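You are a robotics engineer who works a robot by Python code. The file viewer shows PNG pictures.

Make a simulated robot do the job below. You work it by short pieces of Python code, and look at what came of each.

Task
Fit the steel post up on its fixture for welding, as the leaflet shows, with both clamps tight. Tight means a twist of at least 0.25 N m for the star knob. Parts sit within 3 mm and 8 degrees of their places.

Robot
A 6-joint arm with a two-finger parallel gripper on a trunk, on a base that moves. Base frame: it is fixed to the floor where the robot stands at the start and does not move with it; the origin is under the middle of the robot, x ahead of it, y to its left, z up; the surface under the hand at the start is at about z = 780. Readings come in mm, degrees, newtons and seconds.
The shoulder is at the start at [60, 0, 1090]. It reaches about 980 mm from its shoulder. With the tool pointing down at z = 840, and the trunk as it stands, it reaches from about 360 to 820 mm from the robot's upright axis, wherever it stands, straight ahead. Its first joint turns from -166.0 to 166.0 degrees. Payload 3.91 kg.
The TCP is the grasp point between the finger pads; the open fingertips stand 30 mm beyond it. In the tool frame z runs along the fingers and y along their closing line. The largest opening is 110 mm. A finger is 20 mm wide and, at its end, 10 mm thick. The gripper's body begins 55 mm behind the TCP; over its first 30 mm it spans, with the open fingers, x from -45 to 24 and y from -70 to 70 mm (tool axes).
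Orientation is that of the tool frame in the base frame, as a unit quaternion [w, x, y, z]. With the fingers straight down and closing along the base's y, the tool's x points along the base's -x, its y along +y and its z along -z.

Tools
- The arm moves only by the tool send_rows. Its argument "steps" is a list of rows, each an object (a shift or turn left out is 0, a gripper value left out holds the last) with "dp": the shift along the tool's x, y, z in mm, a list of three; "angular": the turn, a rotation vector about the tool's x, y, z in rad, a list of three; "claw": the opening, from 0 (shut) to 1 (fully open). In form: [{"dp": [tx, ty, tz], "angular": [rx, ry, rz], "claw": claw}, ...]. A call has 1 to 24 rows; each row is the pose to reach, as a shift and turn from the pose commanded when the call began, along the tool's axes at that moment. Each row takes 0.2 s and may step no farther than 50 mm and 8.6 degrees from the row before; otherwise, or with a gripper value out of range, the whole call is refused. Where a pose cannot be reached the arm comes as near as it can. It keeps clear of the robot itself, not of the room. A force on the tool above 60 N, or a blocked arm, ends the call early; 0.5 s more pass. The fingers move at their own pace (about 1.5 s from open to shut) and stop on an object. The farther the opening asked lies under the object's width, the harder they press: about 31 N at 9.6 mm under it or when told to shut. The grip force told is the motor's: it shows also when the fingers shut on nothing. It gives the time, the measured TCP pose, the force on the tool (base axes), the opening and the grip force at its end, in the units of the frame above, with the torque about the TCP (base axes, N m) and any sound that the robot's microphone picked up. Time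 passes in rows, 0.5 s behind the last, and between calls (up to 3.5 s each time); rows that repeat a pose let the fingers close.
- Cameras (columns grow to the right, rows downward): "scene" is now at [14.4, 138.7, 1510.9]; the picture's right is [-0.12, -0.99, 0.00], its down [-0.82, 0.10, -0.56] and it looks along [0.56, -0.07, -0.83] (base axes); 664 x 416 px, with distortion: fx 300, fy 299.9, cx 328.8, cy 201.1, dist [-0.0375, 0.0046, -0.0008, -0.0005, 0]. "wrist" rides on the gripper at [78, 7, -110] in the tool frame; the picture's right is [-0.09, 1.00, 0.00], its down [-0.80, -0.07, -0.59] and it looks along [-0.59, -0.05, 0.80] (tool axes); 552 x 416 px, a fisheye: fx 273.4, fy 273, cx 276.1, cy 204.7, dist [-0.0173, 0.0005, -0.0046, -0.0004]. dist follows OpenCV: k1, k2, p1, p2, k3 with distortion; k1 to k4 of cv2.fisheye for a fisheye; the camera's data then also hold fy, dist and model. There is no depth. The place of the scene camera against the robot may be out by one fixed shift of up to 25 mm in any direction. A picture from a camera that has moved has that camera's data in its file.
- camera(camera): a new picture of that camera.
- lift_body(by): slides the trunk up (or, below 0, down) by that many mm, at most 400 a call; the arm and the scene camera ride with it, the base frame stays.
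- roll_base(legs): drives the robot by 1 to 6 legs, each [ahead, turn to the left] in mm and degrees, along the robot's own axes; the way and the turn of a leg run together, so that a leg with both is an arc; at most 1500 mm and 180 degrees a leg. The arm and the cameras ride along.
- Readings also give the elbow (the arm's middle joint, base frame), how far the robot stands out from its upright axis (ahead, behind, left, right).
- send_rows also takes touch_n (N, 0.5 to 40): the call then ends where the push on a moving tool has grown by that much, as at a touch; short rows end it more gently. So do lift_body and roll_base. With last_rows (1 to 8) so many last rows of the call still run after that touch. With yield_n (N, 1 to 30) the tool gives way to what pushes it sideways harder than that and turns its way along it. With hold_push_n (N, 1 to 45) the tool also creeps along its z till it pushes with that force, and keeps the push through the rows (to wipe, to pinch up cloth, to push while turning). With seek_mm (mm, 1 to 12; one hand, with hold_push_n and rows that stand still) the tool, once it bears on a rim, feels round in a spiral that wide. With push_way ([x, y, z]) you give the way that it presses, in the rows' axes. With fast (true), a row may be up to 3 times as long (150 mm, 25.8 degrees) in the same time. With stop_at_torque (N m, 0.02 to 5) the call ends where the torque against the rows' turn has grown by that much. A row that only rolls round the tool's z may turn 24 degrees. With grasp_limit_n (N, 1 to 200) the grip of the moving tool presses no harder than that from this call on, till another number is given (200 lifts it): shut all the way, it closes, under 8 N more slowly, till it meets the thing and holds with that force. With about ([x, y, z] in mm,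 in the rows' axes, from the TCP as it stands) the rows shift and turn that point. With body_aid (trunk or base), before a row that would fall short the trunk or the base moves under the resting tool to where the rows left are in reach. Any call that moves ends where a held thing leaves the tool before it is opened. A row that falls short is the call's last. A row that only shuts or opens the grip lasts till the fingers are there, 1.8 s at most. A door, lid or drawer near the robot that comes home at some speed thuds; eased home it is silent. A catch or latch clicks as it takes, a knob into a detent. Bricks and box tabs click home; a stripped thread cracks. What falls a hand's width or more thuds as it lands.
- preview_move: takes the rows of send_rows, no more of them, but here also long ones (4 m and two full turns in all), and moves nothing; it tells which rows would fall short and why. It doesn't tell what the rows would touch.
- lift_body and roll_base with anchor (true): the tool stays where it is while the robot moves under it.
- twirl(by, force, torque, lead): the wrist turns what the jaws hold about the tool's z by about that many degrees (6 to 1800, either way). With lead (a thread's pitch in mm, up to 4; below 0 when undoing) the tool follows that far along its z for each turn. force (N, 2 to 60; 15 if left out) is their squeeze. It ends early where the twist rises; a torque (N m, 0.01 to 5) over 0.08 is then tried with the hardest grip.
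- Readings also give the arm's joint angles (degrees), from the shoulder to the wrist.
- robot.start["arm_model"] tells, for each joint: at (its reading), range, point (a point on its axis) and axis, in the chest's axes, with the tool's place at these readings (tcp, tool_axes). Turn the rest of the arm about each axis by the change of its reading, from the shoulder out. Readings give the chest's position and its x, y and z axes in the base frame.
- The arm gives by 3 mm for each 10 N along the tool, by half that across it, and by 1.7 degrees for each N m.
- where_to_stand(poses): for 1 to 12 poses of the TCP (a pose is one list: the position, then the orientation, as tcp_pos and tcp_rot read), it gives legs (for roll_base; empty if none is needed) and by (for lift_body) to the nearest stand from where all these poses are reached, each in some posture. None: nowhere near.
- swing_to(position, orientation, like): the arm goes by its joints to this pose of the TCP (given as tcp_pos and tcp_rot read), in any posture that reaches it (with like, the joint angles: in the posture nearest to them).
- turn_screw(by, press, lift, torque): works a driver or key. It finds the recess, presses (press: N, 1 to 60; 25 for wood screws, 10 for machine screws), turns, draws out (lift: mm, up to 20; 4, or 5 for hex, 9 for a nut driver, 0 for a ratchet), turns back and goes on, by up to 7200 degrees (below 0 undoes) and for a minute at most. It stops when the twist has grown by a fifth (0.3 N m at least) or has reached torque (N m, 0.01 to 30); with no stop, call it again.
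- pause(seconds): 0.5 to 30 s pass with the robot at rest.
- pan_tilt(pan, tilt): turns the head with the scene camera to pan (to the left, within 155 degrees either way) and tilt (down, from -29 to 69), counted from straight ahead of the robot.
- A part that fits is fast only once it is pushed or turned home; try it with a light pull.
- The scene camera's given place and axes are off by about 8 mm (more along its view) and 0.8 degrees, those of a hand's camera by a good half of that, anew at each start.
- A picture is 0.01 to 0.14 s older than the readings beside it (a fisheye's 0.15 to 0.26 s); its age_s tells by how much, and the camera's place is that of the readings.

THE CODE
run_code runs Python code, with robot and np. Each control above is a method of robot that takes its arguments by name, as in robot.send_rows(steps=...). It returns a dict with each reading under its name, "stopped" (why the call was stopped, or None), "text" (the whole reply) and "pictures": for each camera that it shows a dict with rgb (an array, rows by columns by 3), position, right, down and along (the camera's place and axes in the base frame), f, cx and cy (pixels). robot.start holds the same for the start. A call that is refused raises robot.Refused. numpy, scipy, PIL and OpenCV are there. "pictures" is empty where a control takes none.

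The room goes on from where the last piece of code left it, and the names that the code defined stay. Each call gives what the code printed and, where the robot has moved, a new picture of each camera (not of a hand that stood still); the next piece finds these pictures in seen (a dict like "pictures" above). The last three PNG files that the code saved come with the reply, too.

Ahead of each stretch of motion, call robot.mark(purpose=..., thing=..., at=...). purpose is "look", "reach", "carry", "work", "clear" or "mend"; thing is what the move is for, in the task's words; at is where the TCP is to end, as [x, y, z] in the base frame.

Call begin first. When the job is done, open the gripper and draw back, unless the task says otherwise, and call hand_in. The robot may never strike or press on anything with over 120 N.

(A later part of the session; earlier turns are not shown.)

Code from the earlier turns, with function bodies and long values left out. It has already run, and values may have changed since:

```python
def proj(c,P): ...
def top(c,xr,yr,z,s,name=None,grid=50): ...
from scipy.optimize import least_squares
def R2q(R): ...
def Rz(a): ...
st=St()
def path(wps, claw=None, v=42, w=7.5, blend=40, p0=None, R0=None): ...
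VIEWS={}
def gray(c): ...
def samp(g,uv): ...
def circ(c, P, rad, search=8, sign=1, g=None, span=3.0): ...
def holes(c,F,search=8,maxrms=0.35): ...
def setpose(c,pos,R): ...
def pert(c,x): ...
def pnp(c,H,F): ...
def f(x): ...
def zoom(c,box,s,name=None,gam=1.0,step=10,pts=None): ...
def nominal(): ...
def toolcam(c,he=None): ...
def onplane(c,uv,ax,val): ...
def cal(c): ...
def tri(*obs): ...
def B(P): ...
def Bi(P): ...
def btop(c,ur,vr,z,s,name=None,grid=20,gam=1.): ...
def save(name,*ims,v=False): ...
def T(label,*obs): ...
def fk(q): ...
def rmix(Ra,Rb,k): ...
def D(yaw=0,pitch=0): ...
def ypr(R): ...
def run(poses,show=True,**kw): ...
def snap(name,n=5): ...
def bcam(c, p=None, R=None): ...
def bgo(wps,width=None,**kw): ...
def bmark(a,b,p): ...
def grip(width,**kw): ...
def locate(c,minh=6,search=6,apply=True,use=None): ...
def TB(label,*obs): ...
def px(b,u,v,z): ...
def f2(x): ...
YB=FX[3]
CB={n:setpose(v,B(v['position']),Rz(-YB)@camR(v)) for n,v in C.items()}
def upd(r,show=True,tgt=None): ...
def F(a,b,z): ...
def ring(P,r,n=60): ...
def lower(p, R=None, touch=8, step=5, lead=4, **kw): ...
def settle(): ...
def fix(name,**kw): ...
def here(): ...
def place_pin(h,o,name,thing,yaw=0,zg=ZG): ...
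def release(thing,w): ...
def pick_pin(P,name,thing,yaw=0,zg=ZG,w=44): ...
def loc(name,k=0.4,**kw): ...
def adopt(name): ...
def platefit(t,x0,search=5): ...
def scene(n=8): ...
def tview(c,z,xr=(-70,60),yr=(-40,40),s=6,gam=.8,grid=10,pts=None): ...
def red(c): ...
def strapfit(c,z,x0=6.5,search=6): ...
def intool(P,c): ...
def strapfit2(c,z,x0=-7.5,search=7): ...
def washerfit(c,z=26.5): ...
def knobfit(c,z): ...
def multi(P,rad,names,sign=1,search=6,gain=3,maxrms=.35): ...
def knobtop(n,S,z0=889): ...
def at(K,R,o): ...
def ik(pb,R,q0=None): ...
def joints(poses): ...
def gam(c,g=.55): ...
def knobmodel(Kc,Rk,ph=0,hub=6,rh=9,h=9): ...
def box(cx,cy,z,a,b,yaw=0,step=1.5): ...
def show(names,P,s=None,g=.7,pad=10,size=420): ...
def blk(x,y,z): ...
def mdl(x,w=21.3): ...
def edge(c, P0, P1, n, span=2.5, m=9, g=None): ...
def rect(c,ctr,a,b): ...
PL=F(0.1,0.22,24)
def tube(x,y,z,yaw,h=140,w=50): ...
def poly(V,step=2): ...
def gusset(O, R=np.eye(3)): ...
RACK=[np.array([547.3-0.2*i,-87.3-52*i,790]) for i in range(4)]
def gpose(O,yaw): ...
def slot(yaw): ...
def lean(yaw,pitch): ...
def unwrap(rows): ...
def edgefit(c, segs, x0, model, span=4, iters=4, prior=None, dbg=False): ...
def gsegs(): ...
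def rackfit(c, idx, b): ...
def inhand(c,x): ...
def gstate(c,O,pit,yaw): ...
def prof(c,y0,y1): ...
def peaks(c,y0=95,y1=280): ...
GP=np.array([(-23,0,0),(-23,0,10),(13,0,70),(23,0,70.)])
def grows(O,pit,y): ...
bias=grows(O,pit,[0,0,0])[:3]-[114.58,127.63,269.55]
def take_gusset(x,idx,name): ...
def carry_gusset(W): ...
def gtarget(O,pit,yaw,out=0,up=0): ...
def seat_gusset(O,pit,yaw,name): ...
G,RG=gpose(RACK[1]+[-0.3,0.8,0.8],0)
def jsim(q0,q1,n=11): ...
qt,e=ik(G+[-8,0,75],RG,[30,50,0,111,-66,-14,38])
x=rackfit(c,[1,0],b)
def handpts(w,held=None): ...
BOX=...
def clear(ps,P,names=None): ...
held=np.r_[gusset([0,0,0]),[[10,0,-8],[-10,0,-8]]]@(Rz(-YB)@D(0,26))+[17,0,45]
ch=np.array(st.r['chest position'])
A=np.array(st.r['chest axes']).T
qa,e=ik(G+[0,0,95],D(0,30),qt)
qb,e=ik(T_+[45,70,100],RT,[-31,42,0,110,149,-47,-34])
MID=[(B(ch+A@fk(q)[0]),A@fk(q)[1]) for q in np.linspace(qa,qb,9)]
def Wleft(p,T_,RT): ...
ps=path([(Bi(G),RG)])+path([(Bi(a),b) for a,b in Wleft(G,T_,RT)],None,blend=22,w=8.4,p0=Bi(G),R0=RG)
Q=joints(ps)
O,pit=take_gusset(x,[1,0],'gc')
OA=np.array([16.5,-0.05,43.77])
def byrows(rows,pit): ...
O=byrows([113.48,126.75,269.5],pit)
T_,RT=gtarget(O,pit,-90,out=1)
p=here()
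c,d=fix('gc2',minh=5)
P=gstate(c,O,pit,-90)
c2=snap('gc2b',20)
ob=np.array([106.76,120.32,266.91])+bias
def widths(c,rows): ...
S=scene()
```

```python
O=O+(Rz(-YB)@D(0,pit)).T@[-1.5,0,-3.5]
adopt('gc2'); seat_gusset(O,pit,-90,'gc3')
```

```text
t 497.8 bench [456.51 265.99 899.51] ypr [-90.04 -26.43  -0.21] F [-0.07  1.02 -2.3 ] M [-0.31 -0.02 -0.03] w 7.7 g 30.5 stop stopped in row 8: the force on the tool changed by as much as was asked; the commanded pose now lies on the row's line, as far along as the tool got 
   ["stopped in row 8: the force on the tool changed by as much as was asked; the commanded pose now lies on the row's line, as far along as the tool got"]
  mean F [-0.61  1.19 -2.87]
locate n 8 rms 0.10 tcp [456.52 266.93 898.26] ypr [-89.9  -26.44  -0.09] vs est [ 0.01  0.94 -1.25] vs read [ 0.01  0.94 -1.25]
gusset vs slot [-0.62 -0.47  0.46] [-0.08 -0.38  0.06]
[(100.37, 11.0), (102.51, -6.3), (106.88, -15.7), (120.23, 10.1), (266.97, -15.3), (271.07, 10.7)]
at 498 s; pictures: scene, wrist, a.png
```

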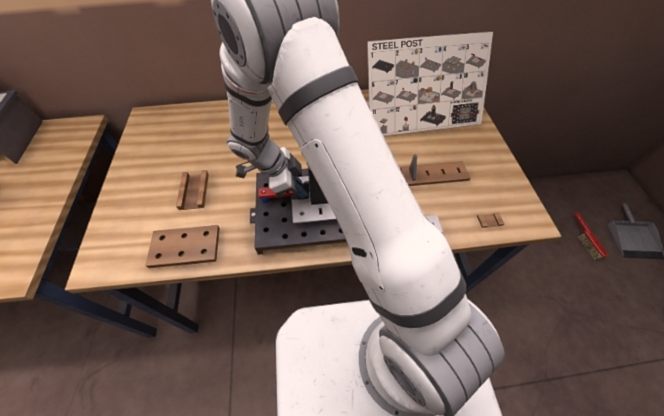

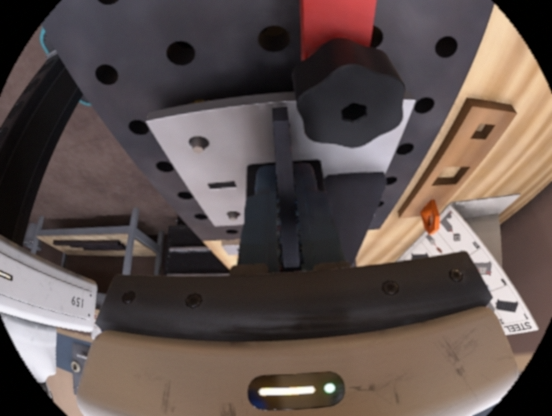

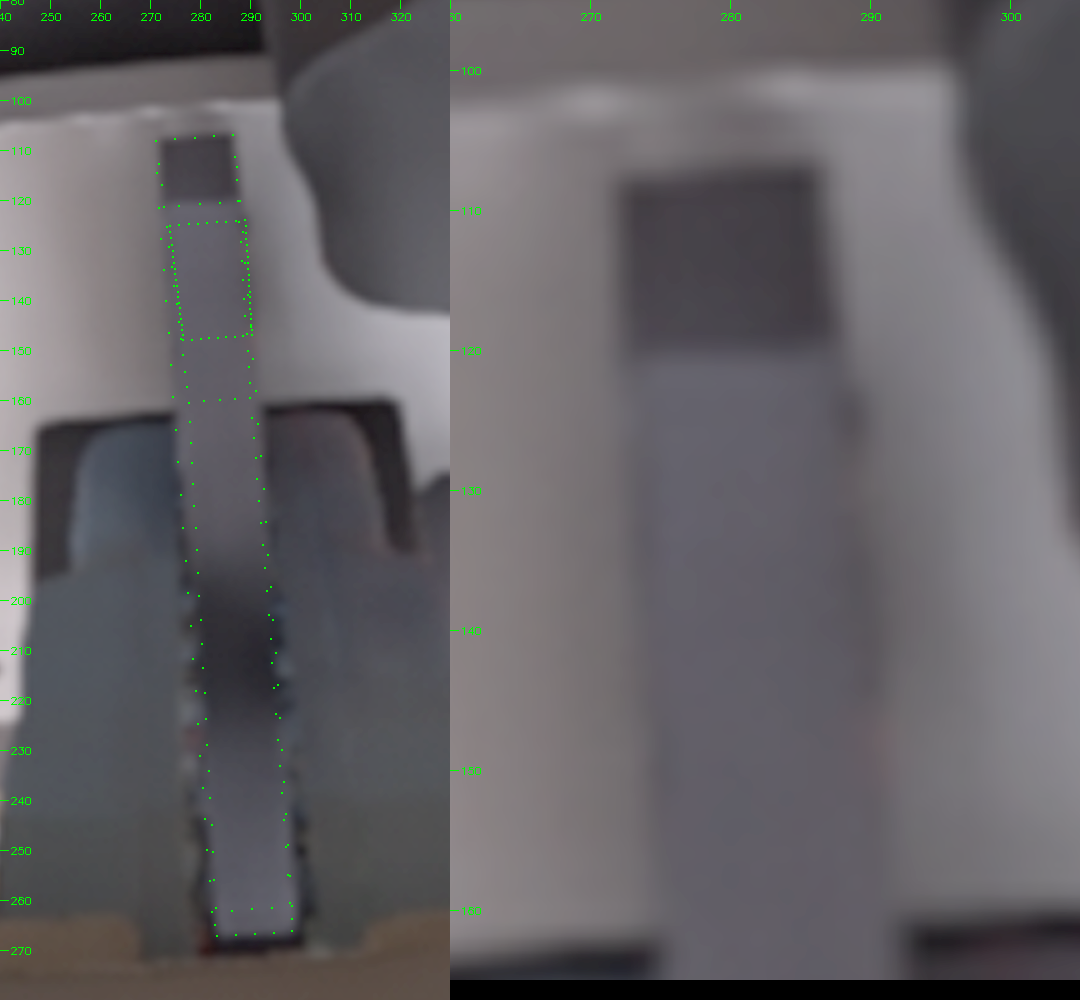

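```python
release('gusset',20)
c,d=fix('gc4',minh=5)
def ideal(yaw): return gusset(slot(yaw)+Rz(yaw)@[-0.7,0,0],Rz(yaw))
print([q for q in peaks(c) if abs(q[1])>4], proj(d,GP@Rz(-90).T+slot(-90)+[0,.7,0])[:,1]-np.r_[bias,bias[2]])
save('a.png',zoom(c,(220,80,400,280),5,gam=.6,pts=proj(d,np.r_[ideal(-90),ideal(180)])))
```

```text
t 499.1 bench [456.76 266.23 899.01] ypr [-90.02 -25.99  -0.18] F [0.5  0.45 0.1 ] M [ 0.02 -0.03  0.03] w 19.8 g 0.1 stop None 
   ['mean force: [-0.14, 0.53, -1.04]']
  mean F [-0.22 -0.3   0.04]
locate n 9 rms 0.14 tcp [456.68 266.82 898.27] ypr [-89.92 -25.93  -0.01] vs est [ 0.17 -0.11  0.01] vs read [ 0.02  0.62 -0.64]
[(100.99, 13.9), (105.11, -19.2), (117.82, 9.4), (266.55, -16.4), (271.08, 11.0)] [106.68 119.13 261.28 266.29]
at 500 s; pictures: scene, wrist, a.png
```

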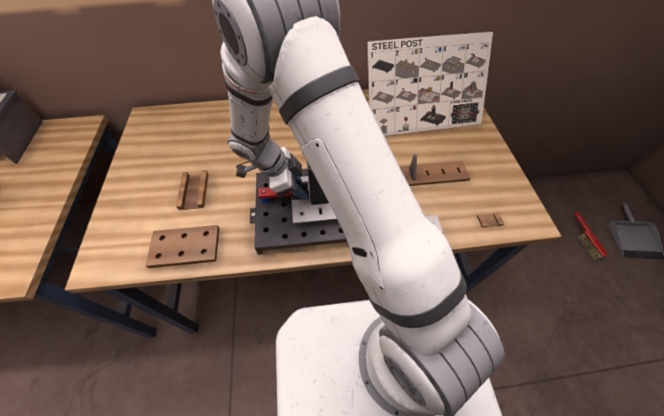

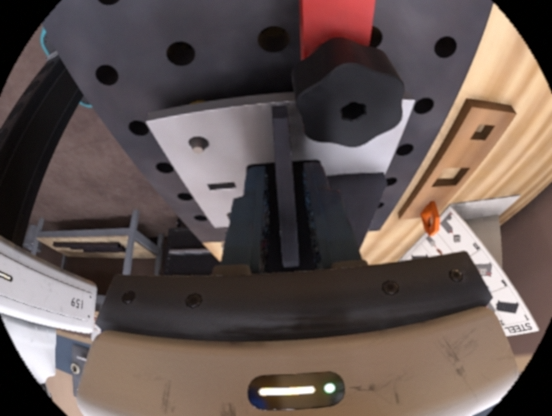

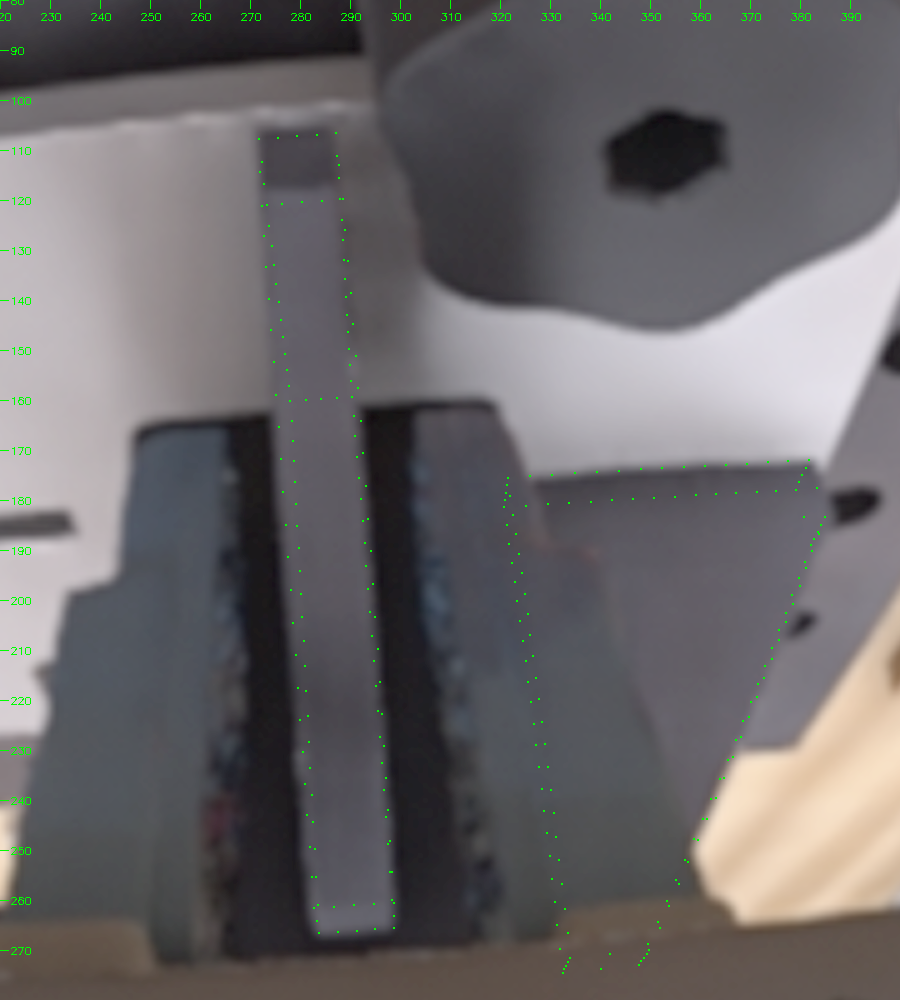

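```python
p=here(); G,RG=gpose(RACK[0]+[-0.8,0.8,0.6],0); bmark('reach','gusset',G)
qa,e=ik(G+[-4,0,100],D(0,32),qt); print(qa)
MID2=[(B(ch+A@fk(q)[0]),A@fk(q)[1]) for q in np.linspace(qb,qa,9)]
W=[(p+[0,25,52],None)]+MID2+[(G+[-8,0,55],RG)]
ps=path([(Bi(a),b) for a,b in W],24/110,blend=22,w=8.4); Q=joints(ps); clear(ps,handpts(24),['tube','knobL','g0'])
assert Q[:,4].max()<160 and Q[:,4].min()>-160 and Q[:,5].max()<-9
run(ps); print(st.r['joint angles'])
c,d=fix('gd0',apply=False)
b=bcam(c,st.mp)
def m1(x,P): return x[:3]+P
x=edgefit(b,gsegs(),RACK[0]+[-0.8,0.8,0.6],m1,span=5)
save('a.png',*show([b],gusset(x[:3]),size=700,g=.6))
```

```text
[ 25.37  36.05  -0.   120.54 -65.58 -14.41  43.06]
min [-33.57  36.06  -0.    95.39 -74.07 -61.58 -41.24   0.  ] 
max [ 24.94  42.11   0.   120.02 155.5  -10.91  51.52   0.  ] 
step [ 4.41  2.94  0.    6.87 16.75  5.66  6.63  0.  ] 
end [ 24.59  41.57   0.   117.52 -74.07 -10.91  51.52   0.  ]
tube [11, 26, 49, 69, 51, 53, 57, 56, 75, 89, 103, 106, 100, 100, 101, 108, 132, 164, 178, 195, 213, 215, 215]
knobL [25, 27, 50, 72, 80, 97, 129, 146, 153, 163, 173, 184, 199, 212, 224, 242, 263, 289, 305, 319, 332, 330, 328]
g0 [342, 360, 386, 408, 389, 357, 328, 303, 285, 274, 270, 259, 237, 216, 194, 170, 149, 125, 87, 60, 41, 17, 7]
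t 504.8 bench [529.72 -85.09 891.86] ypr [ -0.25 -25.88   0.07] F [-0.31 -1.12 -0.4 ] M [-0.02 -0.01 -0.02] w 23.3 g 0.0 stop None err [-3.63  1.41 -0.71]
[24.6, 41.5, 0.0, 117.6, -73.9, -10.8, 51.6]
  mean F [ 0.18  0.05 -0.16]
locate n 5 rms 0.02 tcp [530.48 -86.7  892.66] ypr [ -0.34 -26.03   0.14] vs est [-1.78 -0.62  0.31] vs read [ 0.64 -1.54  0.6 ]
fit [543.97 -84.86 791.75] n 20 med 0.21
at 505 s; pictures: scene, wrist, a.png
```

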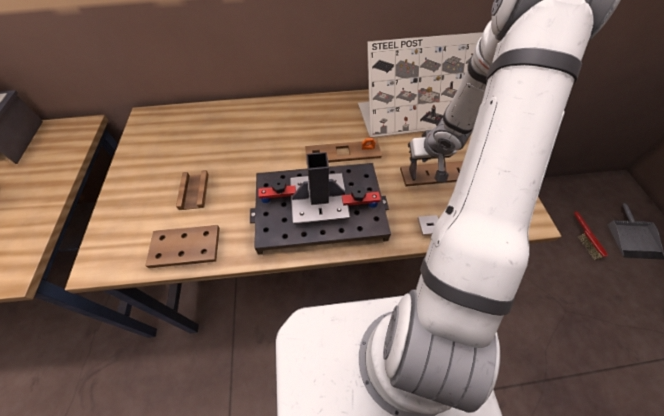

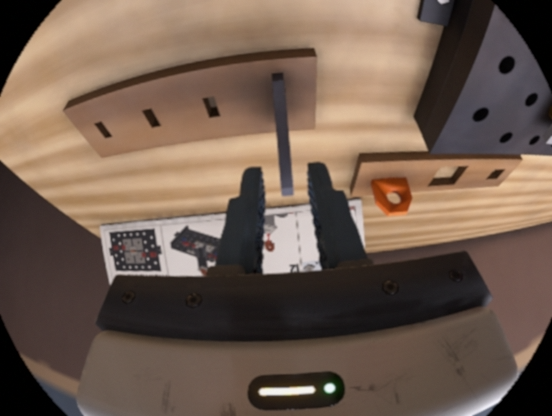

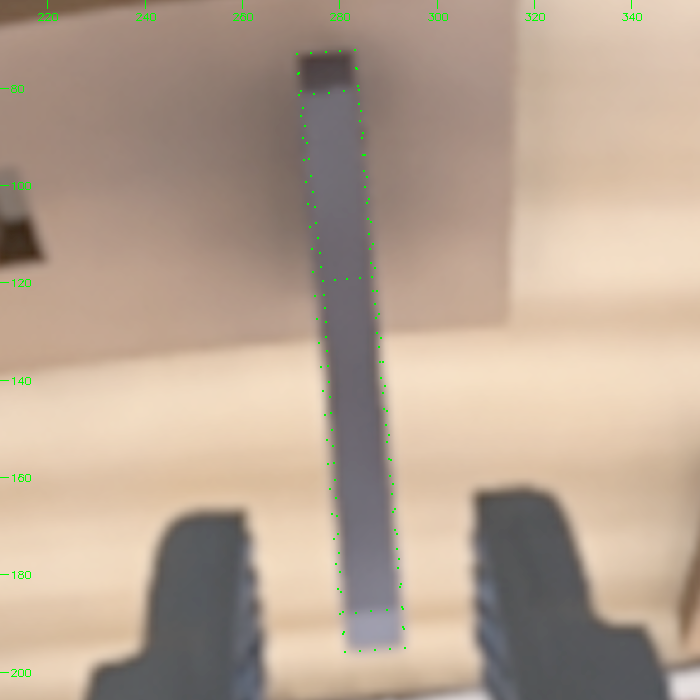

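```python
st.p=st.mp.copy(); G,RG=gpose(x[:3]+[0.7,0,-0.7],0)
bgo([(G,RG)],v=16)
r=grip(0); assert 5<r['width']<10
c,d=fix('gd1',apply=False); pk=[q for q in peaks(c) if abs(q[1])>5]; print(pk)
pit=-ypr(rmix(st.R,st.mR,.4))[1]; print(pit)
T_,RT=gtarget(OA,pit,0,out=1); p=here()
def Wfront(p,T_,RT): return [(p+[0,0,50],None),(p+[-40,12,98],D(0,28)),([428,50,958],D(0,25)),([402,150,958],D(0,22)),([391,205,950],D(0,24)),(T_+[-4,0,20],RT)]
ps=path([(Bi(a),b) for a,b in Wfront(p,T_,RT)],None,blend=22,w=8.4,v=34); Q=joints(ps); print(len(ps),Q[:,[3,4,5,6]].round().tolist()); clear(ps,handpts(8,held),['tube','knobR'])
```

```text
t 506.9 bench [541.13 -85.47 838.16] ypr [ -0.36 -25.91  -0.02] F [ 0.11 -0.39 -0.5 ] M [-0.02 -0.05 -0.02] w 23.3 g 0.1 stop None err [ 1.62 -0.6   0.15]
t 507.6 bench [541.48 -85.58 838.26] ypr [ -0.36 -25.91  -0.02] F [0.31 0.4  0.3 ] M [-0.03 -0.04  0.02] w 8.0 g 31.1 stop None 
   ['mean force: [-0.08, -0.1, 0.29]']
  mean F [ 0.03 -0.27 -0.02]
locate n 2 rms 0.00 tcp [541.01 -86.24 839.11] ypr [ -0.17 -26.62  -0.22] vs est [ 1.01 -1.2   1.06] vs read [-0.46 -0.66  0.85]
[(98.05, 11.1), (114.87, -12.7), (127.93, 7.4), (269.53, 15.5), (272.4, -27.1)]
25.950004396553357
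min [-21.16  20.53   0.   115.2  -71.06 -20.62 -17.57   0.  ] 
max [ 24.84  47.48   0.   145.59  32.96  -7.96  48.8    0.  ] 
step [ 6.15  4.6   0.    4.65 16.58  4.03 10.98  0.  ] 
end [-21.16  29.79   0.   144.36  26.77 -20.62  -6.     0.  ]
16 [[115.0, -57.0, -12.0, 35.0], [116.0, -67.0, -11.0, 45.0], [120.0, -71.0, -11.0, 49.0], [124.0, -68.0, -12.0, 45.0], [128.0, -62.0, -12.0, 41.0], [132.0, -53.0, -11.0, 34.0], [136.0, -43.0, -11.0, 27.0], [140.0, -33.0, -11.0, 20.0], [142.0, -22.0, -10.0, 14.0], [144.0, -9.0, -9.0, 5.0], [145.0, 6.0, -8.0, -4.0], [145.0, 23.0, -8.0, -15.0], [146.0, 31.0, -11.0, -18.0], [145.0, 33.0, -15.0, -14.0], [145.0, 29.0, -19.0, -8.0], [144.0, 27.0, -21.0, -6.0]]
tube [214, 214, 210, 203, 184, 156, 129, 102, 76, 49, 29, 28, 10, 10, 7, 5]
knobR [120, 124, 125, 128, 121, 109, 83, 60, 37, 13, 12, 21, 48, 66, 69, 71]
at 508 s; pictures: scene, wrist
```

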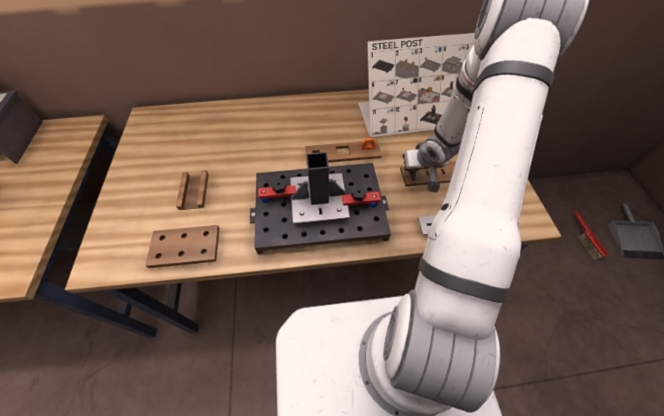

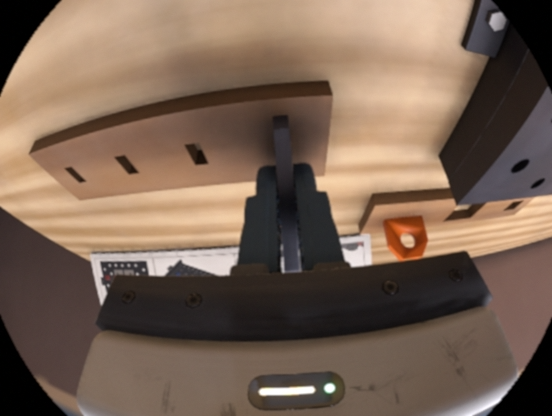

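```python
O=byrows([114.87,127.93,269.53],pit); T_,RT=gtarget(O,pit,0,out=1); st.p=(st.p+st.mp)/2; p=here(); bmark('carry','gusset',T_)
W=[(p+[0,0,50],None),(p+[-40,12,100],D(0,29)),([428,50,963],D(0,26)),([400,150,962],D(0,22.5)),([388,205,950],D(0,24)),(T_+[-5,0,22],RT)]
ps=[(st.p+[0,0,z],st.R,None) for z in (2,5,9)]+path([(Bi(a),b) for a,b in W],None,blend=22,w=8.4,v=30,p0=st.p+[0,0,9]); Q=joints(ps); print(len(ps)); assert Q[:,3].max()<147
run(ps); print(st.r['joint angles'])
c,d=fix('gd2',minh=5); P=gstate(c,O,pit,0); print([q for q in peaks(c) if abs(q[1])>2])
save('a.png',zoom(c,(240,80,330,280),5,gam=.6,pts=proj(d,P)),zoom(c,(260,95,305,165),14,gam=.6))
```

```text
shift [ 0.39 -0.09] [ 0.04 -0.04  0.    0.01 -0.  ]
min [-21.25  19.76  -0.   114.61 -70.3  -20.44 -17.38   0.  ] 
max [ 24.99  48.98   0.   146.13  32.75  -8.56  48.26   0.  ] 
step [ 5.66  4.25  0.    4.4  14.23  3.71  9.92  0.  ] 
end [-21.25  29.34  -0.   144.61  27.13 -20.44  -6.29   0.  ]
20
t 512.6 bench [400.68 216.74 916.66] ypr [  0.02 -25.9   -0.11] F [ 0.07  0.12 -1.2 ] M [ 0.01  0.   -0.01] w 7.5 g 31.6 stop None err [2.52 0.74 0.03]
[-20.9, 29.4, 0.0, 143.9, 27.7, -19.7, -7.3]
  mean F [-0.21  0.15 -1.44]
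locate n 8 rms 0.03 tcp [400.4  216.1  917.73] ypr [  0.12 -25.92   0.05] vs est [ 1.48 -0.13  1.1 ] vs read [-0.08 -1.01  0.77]
gusset vs slot [-3.79  0.14 23.1 ] [0.04 0.03 0.14]
[(108.99, -45.0), (114.23, 15.9), (128.15, 10.4), (272.24, -19.5)]
at 513 s; pictures: scene, wrist, a.png
```

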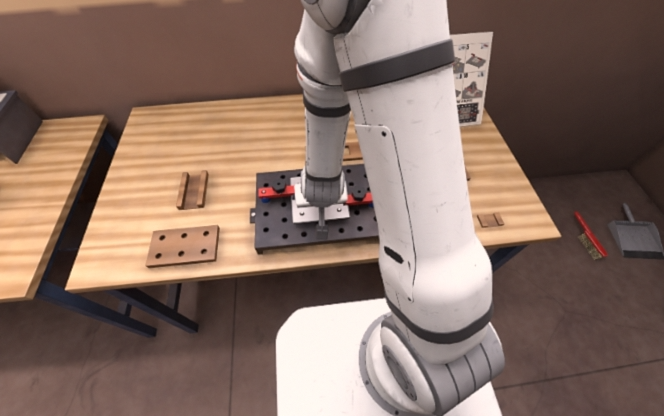

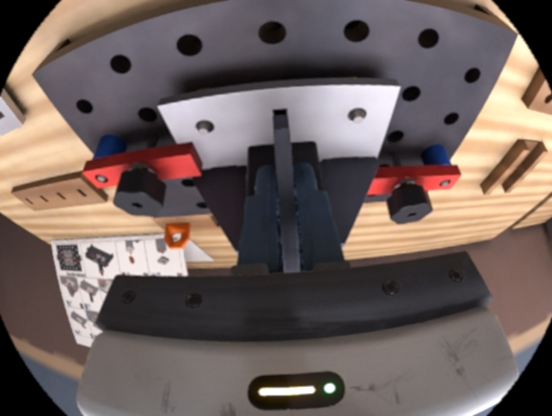

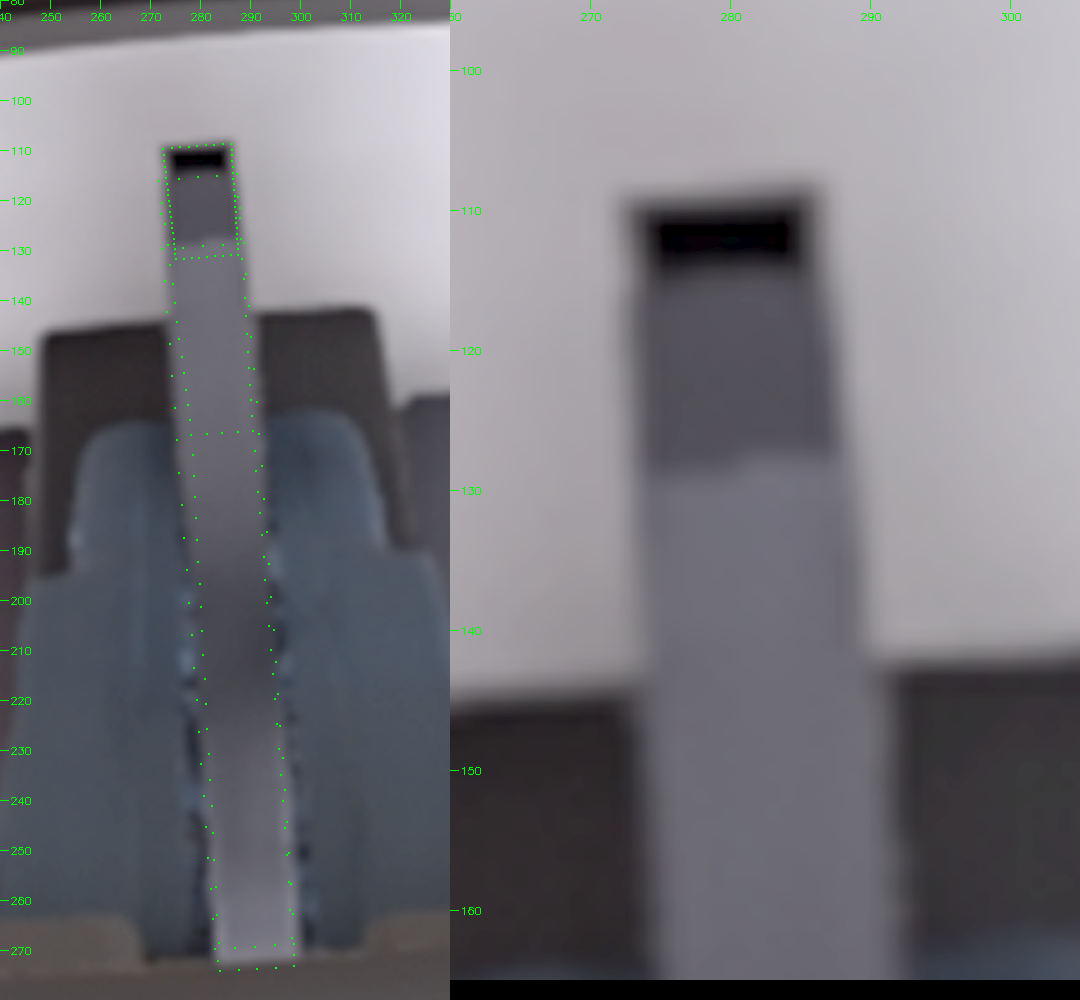

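```python
adopt('gd2'); seat_gusset(O,pit,0,'gd3')
def cap(x,y,z,w=66,t=8,yaw=0): return np.r_[box(x,y,z,w,w,yaw,3),box(x,y,z-t,w,w,yaw,3),box(x,y,z,8.4,20.5,yaw)]
cp=TB('cap',('W0',(350,41)),('W3',(59,58.3)),('m7',(65.7,84.5)))
P=cap(*cp)
save('b.png',save(None,*show(['W0','W3','m7'],P,g=.7,size=520)),save(None,*show(['m6','t0','ga2'],P,g=.7,size=520)),v=True)
```

```text
t 516.1 bench [402.31 217.11 894.77] ypr [ -0.09 -26.21   0.31] F [ 1.86  2.28 -0.6 ] M [ 0.11 -0.06 -0.01] w 7.5 g 30.5 stop stopped in row 11: the force on the tool changed by as much as was asked; the commanded pose now lies on the row's line, as far along as the tool got 
   ["stopped in row 11: the force on the tool changed by as much as was asked; the commanded pose now lies on the row's line, as far along as the tool got"]
  mean F [ 1.7   2.2  -0.81]
locate n 9 rms 0.03 tcp [402.44 215.27 894.43] ypr [ -0.05 -26.19   0.33] vs est [ 0.13 -1.84 -0.34] vs read [-0.17 -2.24 -0.14]
gusset vs slot [-1.53 -0.49 -0.18] [ 0.3  -0.24  0.1 ]
[(101.89, 16.5), (110.72, 17.2), (114.5, -18.4), (128.17, 10.5), (272.17, -16.9)]
cap [361.17 -87.45 798.42] err 0.28
at 517 s; pictures: scene, wrist, a.png, b.png
```

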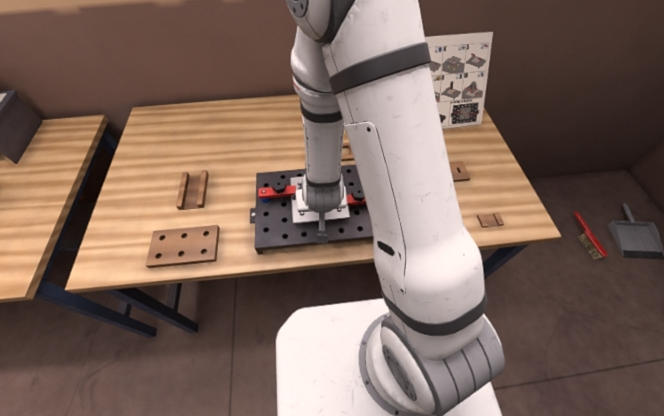

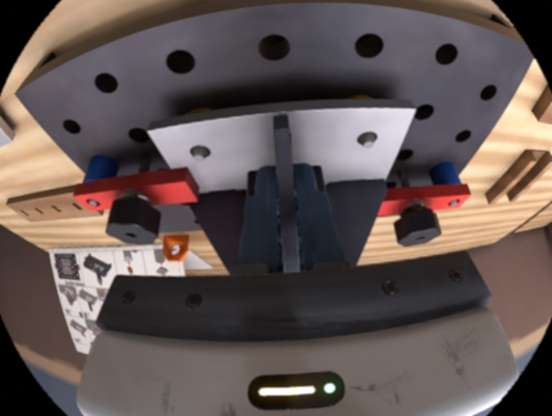

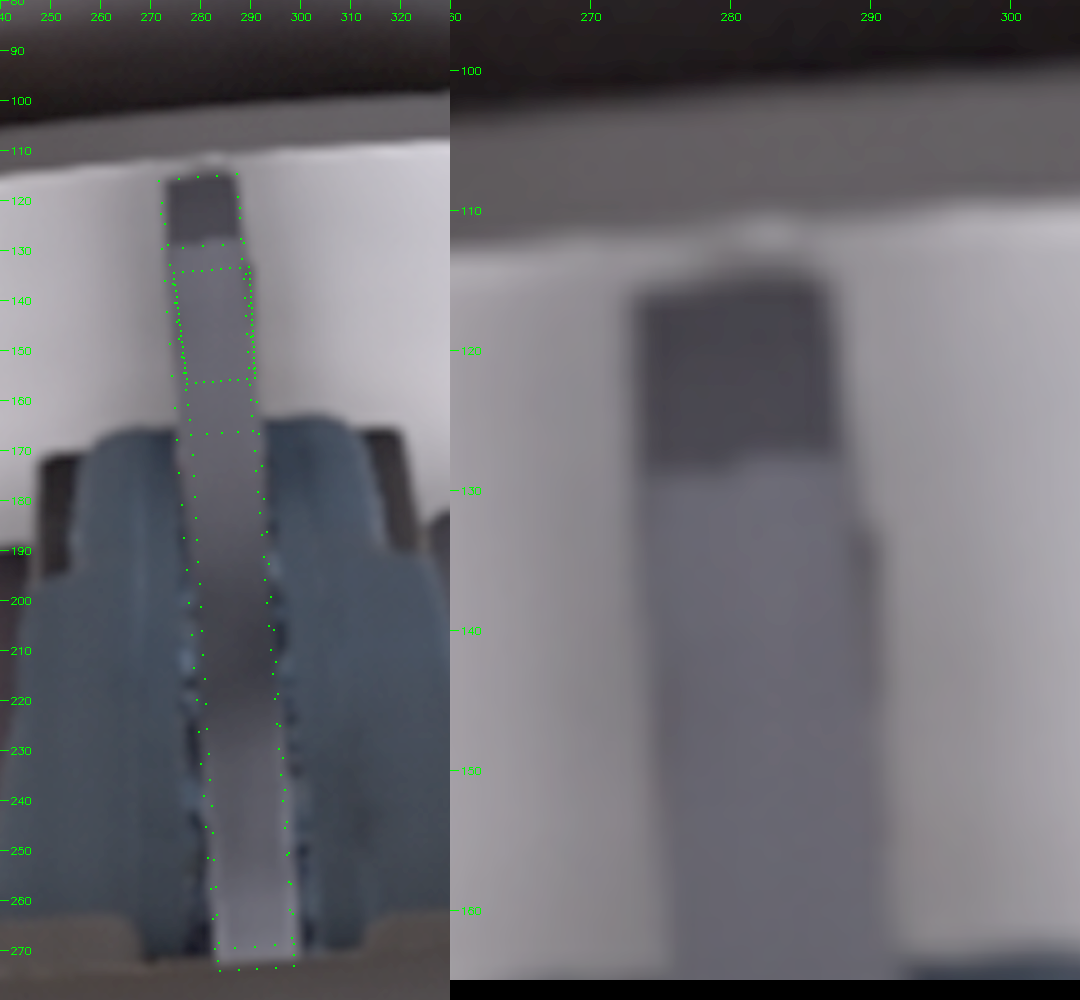

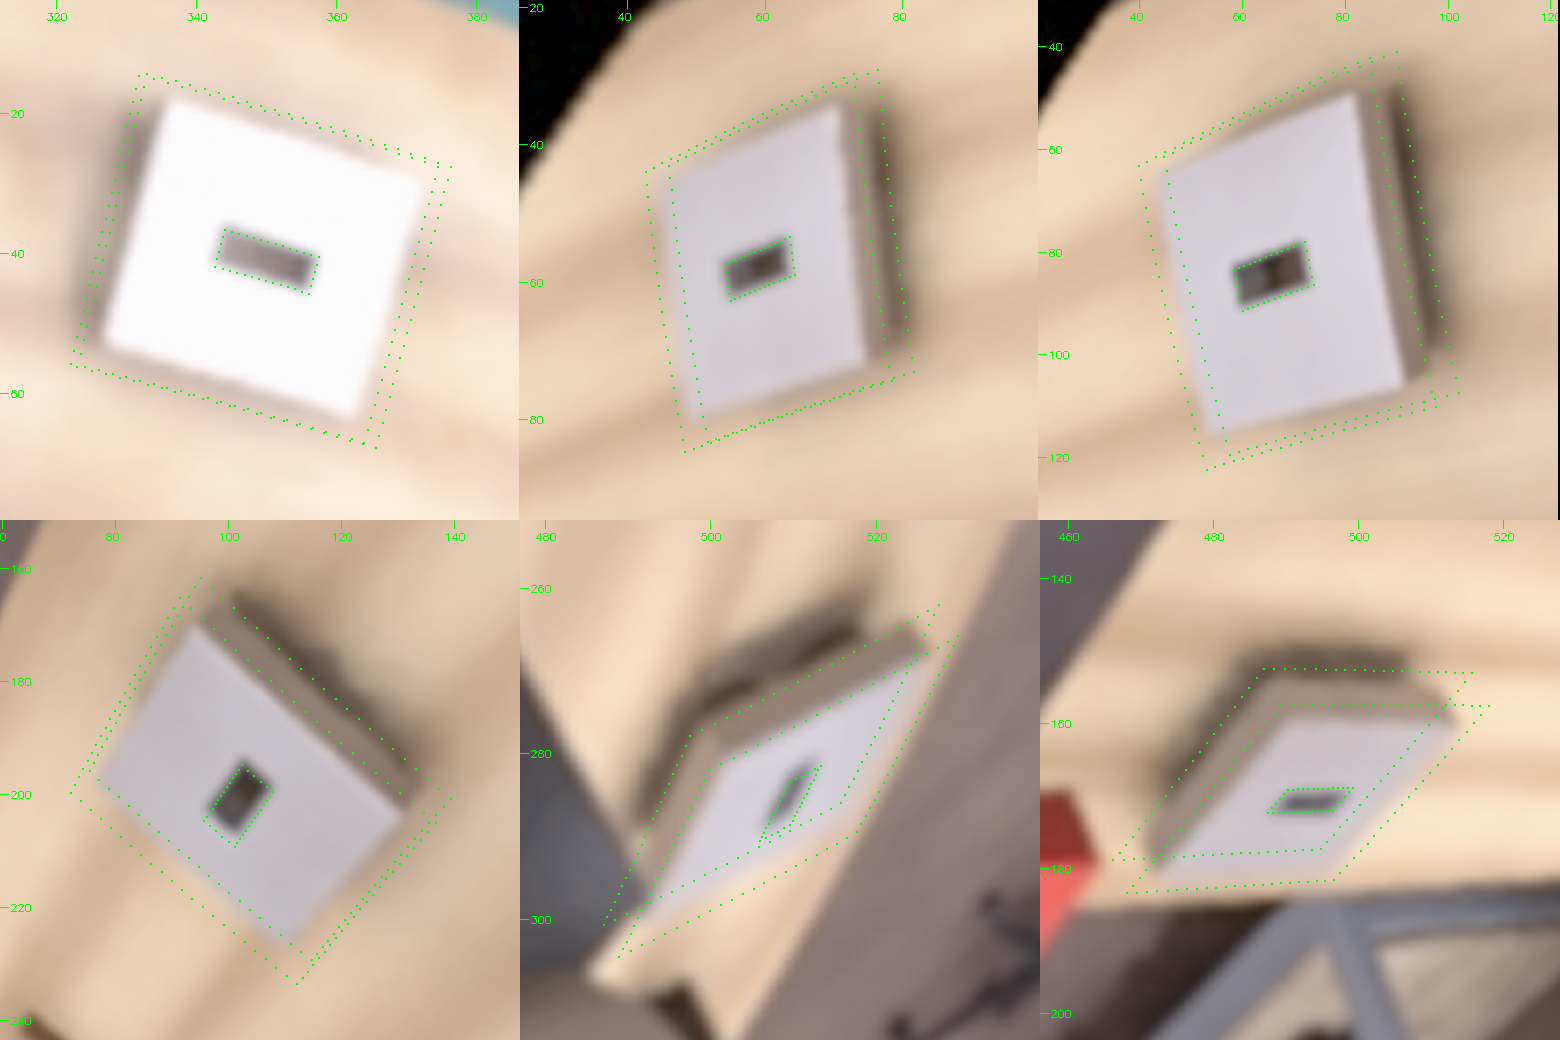

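```python
release('gusset',20)
c,d=fix('gd4',minh=5)
print([q for q in peaks(c) if abs(q[1])>4], proj(d,GP+slot(0)+[-1,0,0])[:,1]-np.r_[bias,bias[2]])
p=here(); UP=np.array([386,212,965.]); RU=D(0,22)
G=np.array([361.2,-87.4,815.]); H_=G+[0,0,62]
qa,e=ik(UP,RU); qt,e=ik(H_,D(0),[30,30,0,140,0,10,-30]); print(qa,qt)
pj=[(ch+A@fk(q)[0],A@fk(q)[1],None) for q in np.linspace(qa,qt,21)]
BOX['fix']=(F(-125,-180,-44),F(125,180,0)); BOX['strapR']=(F(-38,-163,0),F(-12,-62,38)); BOX['gF']=(PL+[-45,-4,0],PL+[-26,4,70])
print([B(p).round().tolist() for p,_,_ in pj[::2]]); clear(pj,handpts(74),['tube','knobR','fix','strapR','gF'])
ps=path([(Bi(p+[-10,0,35]),D(0,24)),(Bi(UP),RU)],74/110,v=25); joints(ps); clear(ps,handpts(74),['tube','gF'])
```

```text
t 517.1 bench [401.04 215.68 894.11] ypr [ -0.36 -25.91  -0.02] F [0.24 0.27 0.8 ] M [-0.04 -0.04 -0.02] w 19.6 g 0.1 stop None 
   ['mean force: [0.85, 0.76, 0.05]']
  mean F [0.14 0.48 0.05]
locate n 9 rms 0.04 tcp [401.57 214.68 893.99] ypr [ -0.3  -25.93   0.11] vs est [-0.87 -0.59 -0.43] vs read [ 0.43 -1.03 -0.22]
[(103.86, 17.1), (112.79, 18.2), (116.04, -19.3), (130.05, 12.7), (272.18, -17.5)] [117.73 130.79 271.28 275.54]
[-20.5   19.1   -0.   144.93  58.05  -8.93 -38.53] [ 29.76  36.46   0.   130.53   0.01  13.   -29.68]
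[[386.0, 212.0, 965.0], [398.0, 189.0, 957.0], [407.0, 164.0, 949.0], [414.0, 137.0, 940.0], [417.0, 108.0, 931.0], [417.0, 77.0, 922.0], [413.0, 45.0, 913.0], [406.0, 12.0, 904.0], [395.0, -21.0, 895.0], [380.0, -54.0, 886.0], [361.0, -88.0, 877.0]]
tube [27, 19, 14, 9, 6, 2, 5, 6, 21, 36, 51, 67, 83, 100, 116, 133, 150, 166, 183, 201, 218]
knobR [61, 50, 40, 33, 28, 24, 20, 16, 17, 6, 2, 0, 0, 15, 31, 45, 62, 79, 97, 111, 124]
fix [109, 106, 101, 97, 93, 89, 85, 80, 76, 71, 67, 62, 58, 53, 49, 44, 41, 44, 53, 66, 80]
strapR [79, 72, 66, 61, 56, 52, 47, 42, 38, 33, 29, 25, 22, 17, 14, 14, 29, 47, 66, 84, 102]
gF [37, 25, 13, 7, 3, 14, 28, 42, 55, 69, 84, 100, 116, 130, 144, 159, 174, 190, 206, 222, 238]
min [-20.96  19.1    0.   144.03  24.56 -21.72 -38.53   0.  ] 
max [-20.5   31.93   0.   145.03  58.05  -8.93  -3.73   0.  ] 
step [ 0.22  4.62  0.    0.64 11.44  4.79 11.83  0.  ] 
end [-20.5   19.1    0.   144.93  58.05  -8.93 -38.53   0.  ]
tube [15, 19, 23, 26, 27]
gF [32, 32, 31, 34, 37]
at 518 s; pictures: scene, wrist
```

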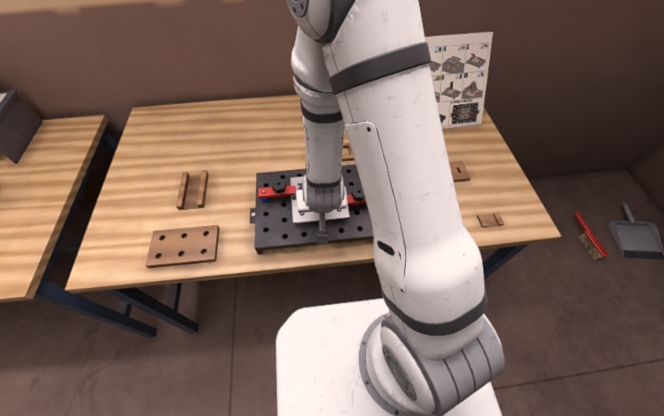

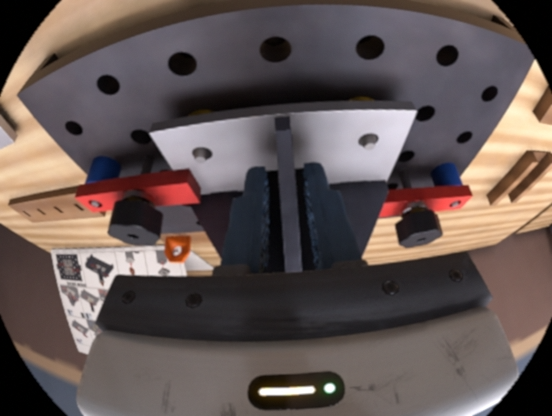

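```python
def minclear(ps,P):
    return {k:int(min(np.linalg.norm(np.maximum(0,np.maximum(lo-X,X-hi)),axis=1).min() for X in (B(p+P@R.T) for p,R,_ in ps))) for k,(lo,hi) in BOX.items() if k not in('g0',)}
for UP,RU in (([386,212,965],D(0,22)),([385,150,985],D(0,18)),([375,130,985],D(0,14)),([390,205,1020],D(0,24)),([402,120,960],D(0,22.5)),([400,60,955],D(0,24))):
    ps=path([(Bi(p+[-10,0,35]),D(0,24)),(Bi([388,212,962]),D(0,23)),(Bi(UP),RU)],None,v=25,blend=15)
    q=None;Q=[]
    for a,b,_ in ps: q,e=ik(B(a),b,q); Q.append(q)
    Q=np.array(Q); qa=Q[-1]
    for hz in (877,920):
        qt,e=ik([361,-87,hz],D(0),[30,30,0,140,0,10,-30])
        pj=[(ch+A@fk(q)[0],A@fk(q)[1],None) for q in np.linspace(qa,qt,31)]
        print(UP,hz,qa.round(),Q[:,3].max().round(),minclear(pj,handpts(74)))
```

```text
[386, 212, 965] 877 [-20.  19.  -0. 145.  58.  -9. -39.] 145.0 {'tube': 1, 'knobL': 86, 'knobR': 0, 'gR': 19, 'fix': 41, 'strapR': 11, 'gF': 2}
[386, 212, 965] 920 [-20.  19.  -0. 145.  58.  -9. -39.] 145.0 {'tube': 2, 'knobL': 86, 'knobR': 17, 'gR': 20, 'fix': 73, 'strapR': 41, 'gF': 8}
[385, 150, 985] 877 [  -9.   14.    0.  145.  136.   -4. -128.] 145.0 {'tube': 19, 'knobL': 138, 'knobR': 16, 'gR': 34, 'fix': 50, 'strapR': 26, 'gF': 44}
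[385, 150, 985] 920 [  -9.   14.    0.  145.  136.   -4. -128.] 145.0 {'tube': 16, 'knobL': 138, 'knobR': 36, 'gR': 40, 'fix': 82, 'strapR': 53, 'gF': 44}
[375, 130, 985] 877 [  -5.   14.   -0.  145.  171.   -8. -167.] 146.0 {'tube': 41, 'knobL': 158, 'knobR': 28, 'gR': 53, 'fix': 53, 'strapR': 31, 'gF': 57}
[375, 130, 985] 920 [  -5.   14.   -0.  145.  171.   -8. -167.] 146.0 {'tube': 39, 'knobL': 158, 'knobR': 45, 'gR': 53, 'fix': 84, 'strapR': 56, 'gF': 57}
[390, 205, 1020] 877 [-19.  10.   0. 144. 113.  -8. -95.] 145.0 {'tube': 0, 'knobL': 125, 'knobR': 18, 'gR': 30, 'fix': 52, 'strapR': 27, 'gF': 48}
[390, 205, 1020] 920 [-19.  10.   0. 144. 113.  -8. -95.] 145.0 {'tube': 0, 'knobL': 126, 'knobR': 41, 'gR': 43, 'fix': 84, 'strapR': 56, 'gF': 56}
[402, 120, 960] 877 [ -3.  20.   0. 146.   8.  -8.  -5.] 146.0 {'tube': 25, 'knobL': 147, 'knobR': 9, 'gR': 33, 'fix': 47, 'strapR': 22, 'gF': 46}
[402, 120, 960] 920 [ -3.  20.   0. 146.   8.  -8.  -5.] 146.0 {'tube': 25, 'knobL': 147, 'knobR': 22, 'gR': 34, 'fix': 74, 'strapR': 43, 'gF': 46}
[400, 60, 955] 877 [  9.  21.   0. 146. -18. -12.   9.] 147.0 {'tube': 74, 'knobL': 202, 'knobR': 25, 'gR': 68, 'fix': 56, 'strapR': 35, 'gF': 105}
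[400, 60, 955] 920 [  9.  21.   0. 146. -18. -12.   9.] 147.0 {'tube': 74, 'knobL': 202, 'knobR': 30, 'gR': 68, 'fix': 76, 'strapR': 49, 'gF': 105}
at 518 s; pictures: none, as the robot has not moved
```

```python
bmark('reach','cap',G)
ps=path([(Bi(p+[-10,0,35]),D(0,24)),(Bi([388,212,960]),D(0,23)),(Bi([400,150,960]),D(0,22.5)),(Bi([405,55,957]),D(0,24))],None,v=30,blend=15)
ps=[(a,b,(74/110 if B(a)[1]<165 else None)) for a,b,_ in ps]
Q=joints(ps); print(minclear(ps,handpts(20))); assert Q[:,3].max()<146.8
run(ps); print(st.r['joint angles'])
qa=np.array(st.r['joint angles']); qt,e=ik([361,-87.4,868],D(0),[30,30,0,140,0,10,-30])
pj=[(ch+A@fk(q)[0],A@fk(q)[1],None) for q in np.linspace(qa,qt,31)]; mc=minclear(pj,handpts(74)); print(mc); assert min(mc.values())>15
r=upd(robot.swing_to(position=[float(v) for v in Bi([361,-87.4,868])-st.off],orientation=R2q(D(0)),like=[float(v) for v in qt])); print(st.r['joint angles'])
c,d=fix('c0',apply=False)
def capfit(c,z):
    t=toolcam(c); h=28
    segs=[((h,-h,0),(h,h,0)),((-h,-h,0),(-h,h,0)),((4.15,-10.2,0),(4.15,10.2,0)),((-4.15,-10.2,0),(-4.15,10.2,0)),((4.15,10.2,0),(-4.15,10.2,0)),((4.15,-10.2,0),(-4.15,-10.2,0))]+[((33,s,0),(10 if c['width']<60 else -33,s,0)) for s in (-h,h)]
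    x=edgefit(t,segs,np.array([0,0,z,0.]),lambda x,P:x[:3]+P@Rz(x[3]).T,span=6)
    save('a.png',tview(c,x[2],(-40,45),(-40,40),10,pts=np.r_[box(*x[:3],56,56,x[3]),box(*x[:3],8.3,20.4,x[3])])); return x
x=capfit(c,B(st.mp)[2]-798)
```

```text
min [-20.96  19.87  -0.   144.11 -20.99 -21.34 -24.86   0.  ] 
max [  9.58  31.54   0.   146.14  42.33  -8.67  11.96   0.  ] 
step [ 5.29  5.29  0.    0.7  13.81  4.95 12.59  0.  ] 
end [  9.58  20.9   -0.   145.49 -20.99 -10.8   11.96   0.  ]
{'tube': 11, 'knobL': 77, 'knobR': 37, 'gR': 32, 'fix': 49, 'strapR': 44, 'gF': 4}
t 520.2 bench [405.43  54.69 956.72] ypr [  0.23 -23.56  -0.23] F [ 0.3  -0.33  0.1 ] M [ 0.02 -0.01  0.02] w 74.1 g 0.1 stop None err [ 0.43 -0.31 -0.28]
[9.4, 21.0, 0.0, 144.9, -21.7, -9.8, 12.6]
{'tube': 78, 'knobL': 206, 'knobR': 26, 'gR': 70, 'fix': 54, 'strapR': 35, 'gF': 110}
t 521.6 bench [361.12 -87.23 868.92] ypr [-0.07 -0.1   0.13] F [-0.48  0.59 -0.4 ] M [ 0.02 -0.03 -0.02] w 74.1 g 0.2 stop None 
[29.6, 37.8, 0.0, 130.2, 0.6, 12.0, -30.1]
  mean F [-0.22 -0.32 -0.26]
locate n 3 rms 0.00 tcp [360.81 -86.38 868.55] ypr [0.06 0.07 0.15] vs est [-0.31  0.85 -0.37] vs read [-0.47  0.7  -0.47]
fit [-0.72 -1.98 71.89  1.56] n 36 med 0.09
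at 522 s; pictures: scene, wrist, a.png
```

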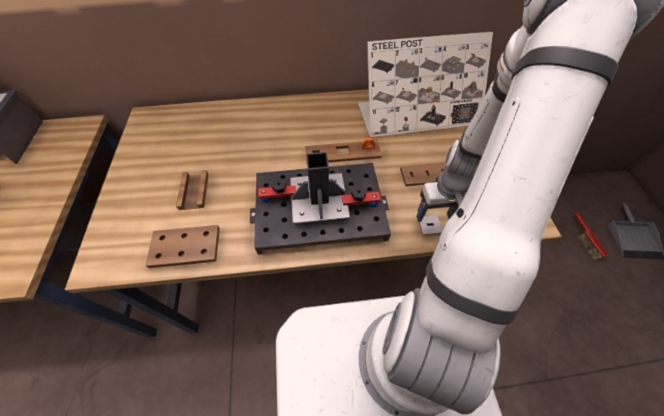

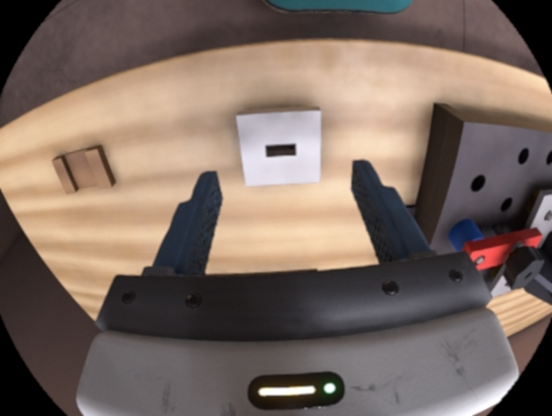

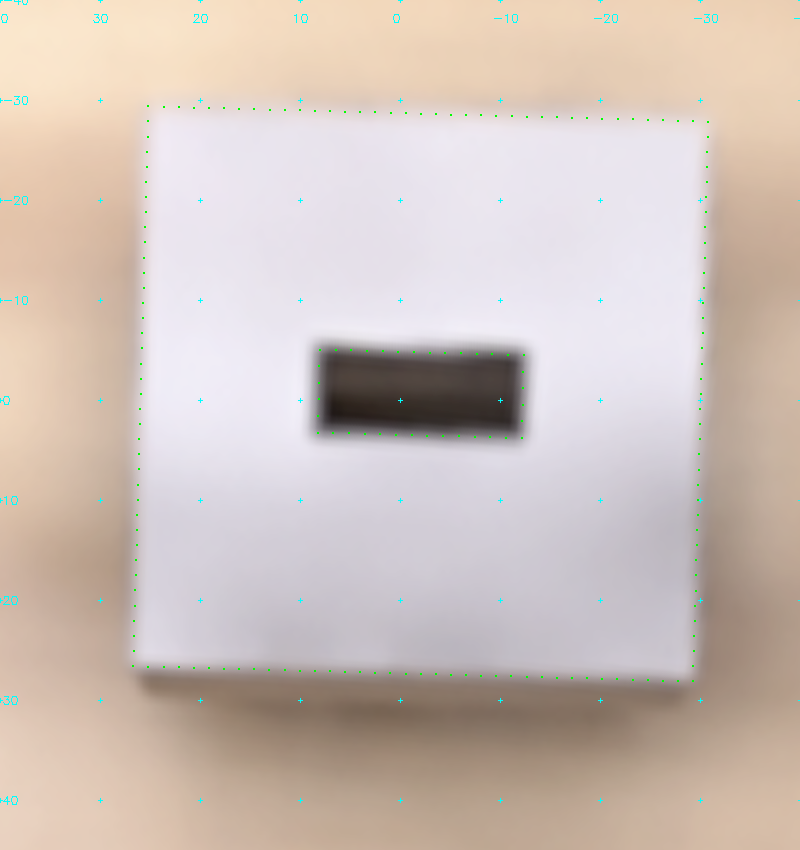

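```python
q=st.p+st.R@np.array([-0.5,-2.0,55.5]); yaw=ypr(st.R)[0]-1.5
run(path([(q+[0,0,30],D(yaw)),(q,None)],None,18))
r=grip(0); assert 53<r['width']<59
c,d=loc('c1',apply=False); x=capfit(c,16)
p=here(); TT=PL+[0,0,149.5]; bmark('carry','cap',TT+[0,0,24])
r=bgo([(p+[0,0,60],None),([395,20,1020],D(0)),(TT+[-8,-40,66],None),(TT+[0,0,62],None),(TT+[0,0,46],None)],v=32,blend=30)
c,d=fix('c2'); x=capfit(c,16); print(intool(TT,c))
```

```text
t 523.4 bench [360.16 -89.78 813.92] ypr [-1.35  0.02  0.11] F [-0.42  0.4  -0.7 ] M [-0.01  0.02 -0.01] w 74.1 g 0.0 stop None err [-1.55 -0.67  0.5 ]
t 524.6 bench [360.16 -89.78 814.02] ypr [-1.35  0.02  0.11] F [-0.45 -0.64  0.7 ] M [-0.01 -0.01 -0.04] w 55.7 g 30.8 stop None 
   ['mean force: [-0.2, 0.2, 0.22]']
locate n 1 rms 0.00 tcp [361.1  -89.   813.48] ypr [-1.35  0.07  0.07] vs est [-0.15  0.31 -0.09] vs read [ 0.94  0.78 -0.55]
fit [ 0.59  0.28 14.9  -0.22] n 40 med 0.22
t 528.5 bench [ 457.31  216.14 1040.12] ypr [ 0.04  0.1  -0.13] F [-0.46 -0.23 -3.2 ] M [-0.01  0.01  0.  ] w 55.7 g 30.8 stop None err [ 0.43  0.18 -3.34]
  mean F [ 0.08 -0.03 -3.28]
locate n 14 rms 0.07 tcp [ 457.24  216.45 1041.77] ypr [ 0.13  0.21 -0.02] vs est [ 0.23  0.44 -0.69] vs read [-0.29  0.35  1.55]
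fit [ 1.7   0.15 13.1  -1.31] n 37 med 0.26
[ 0.2  -0.47 44.31]
at 529 s; pictures: scene, wrist, a.png
```

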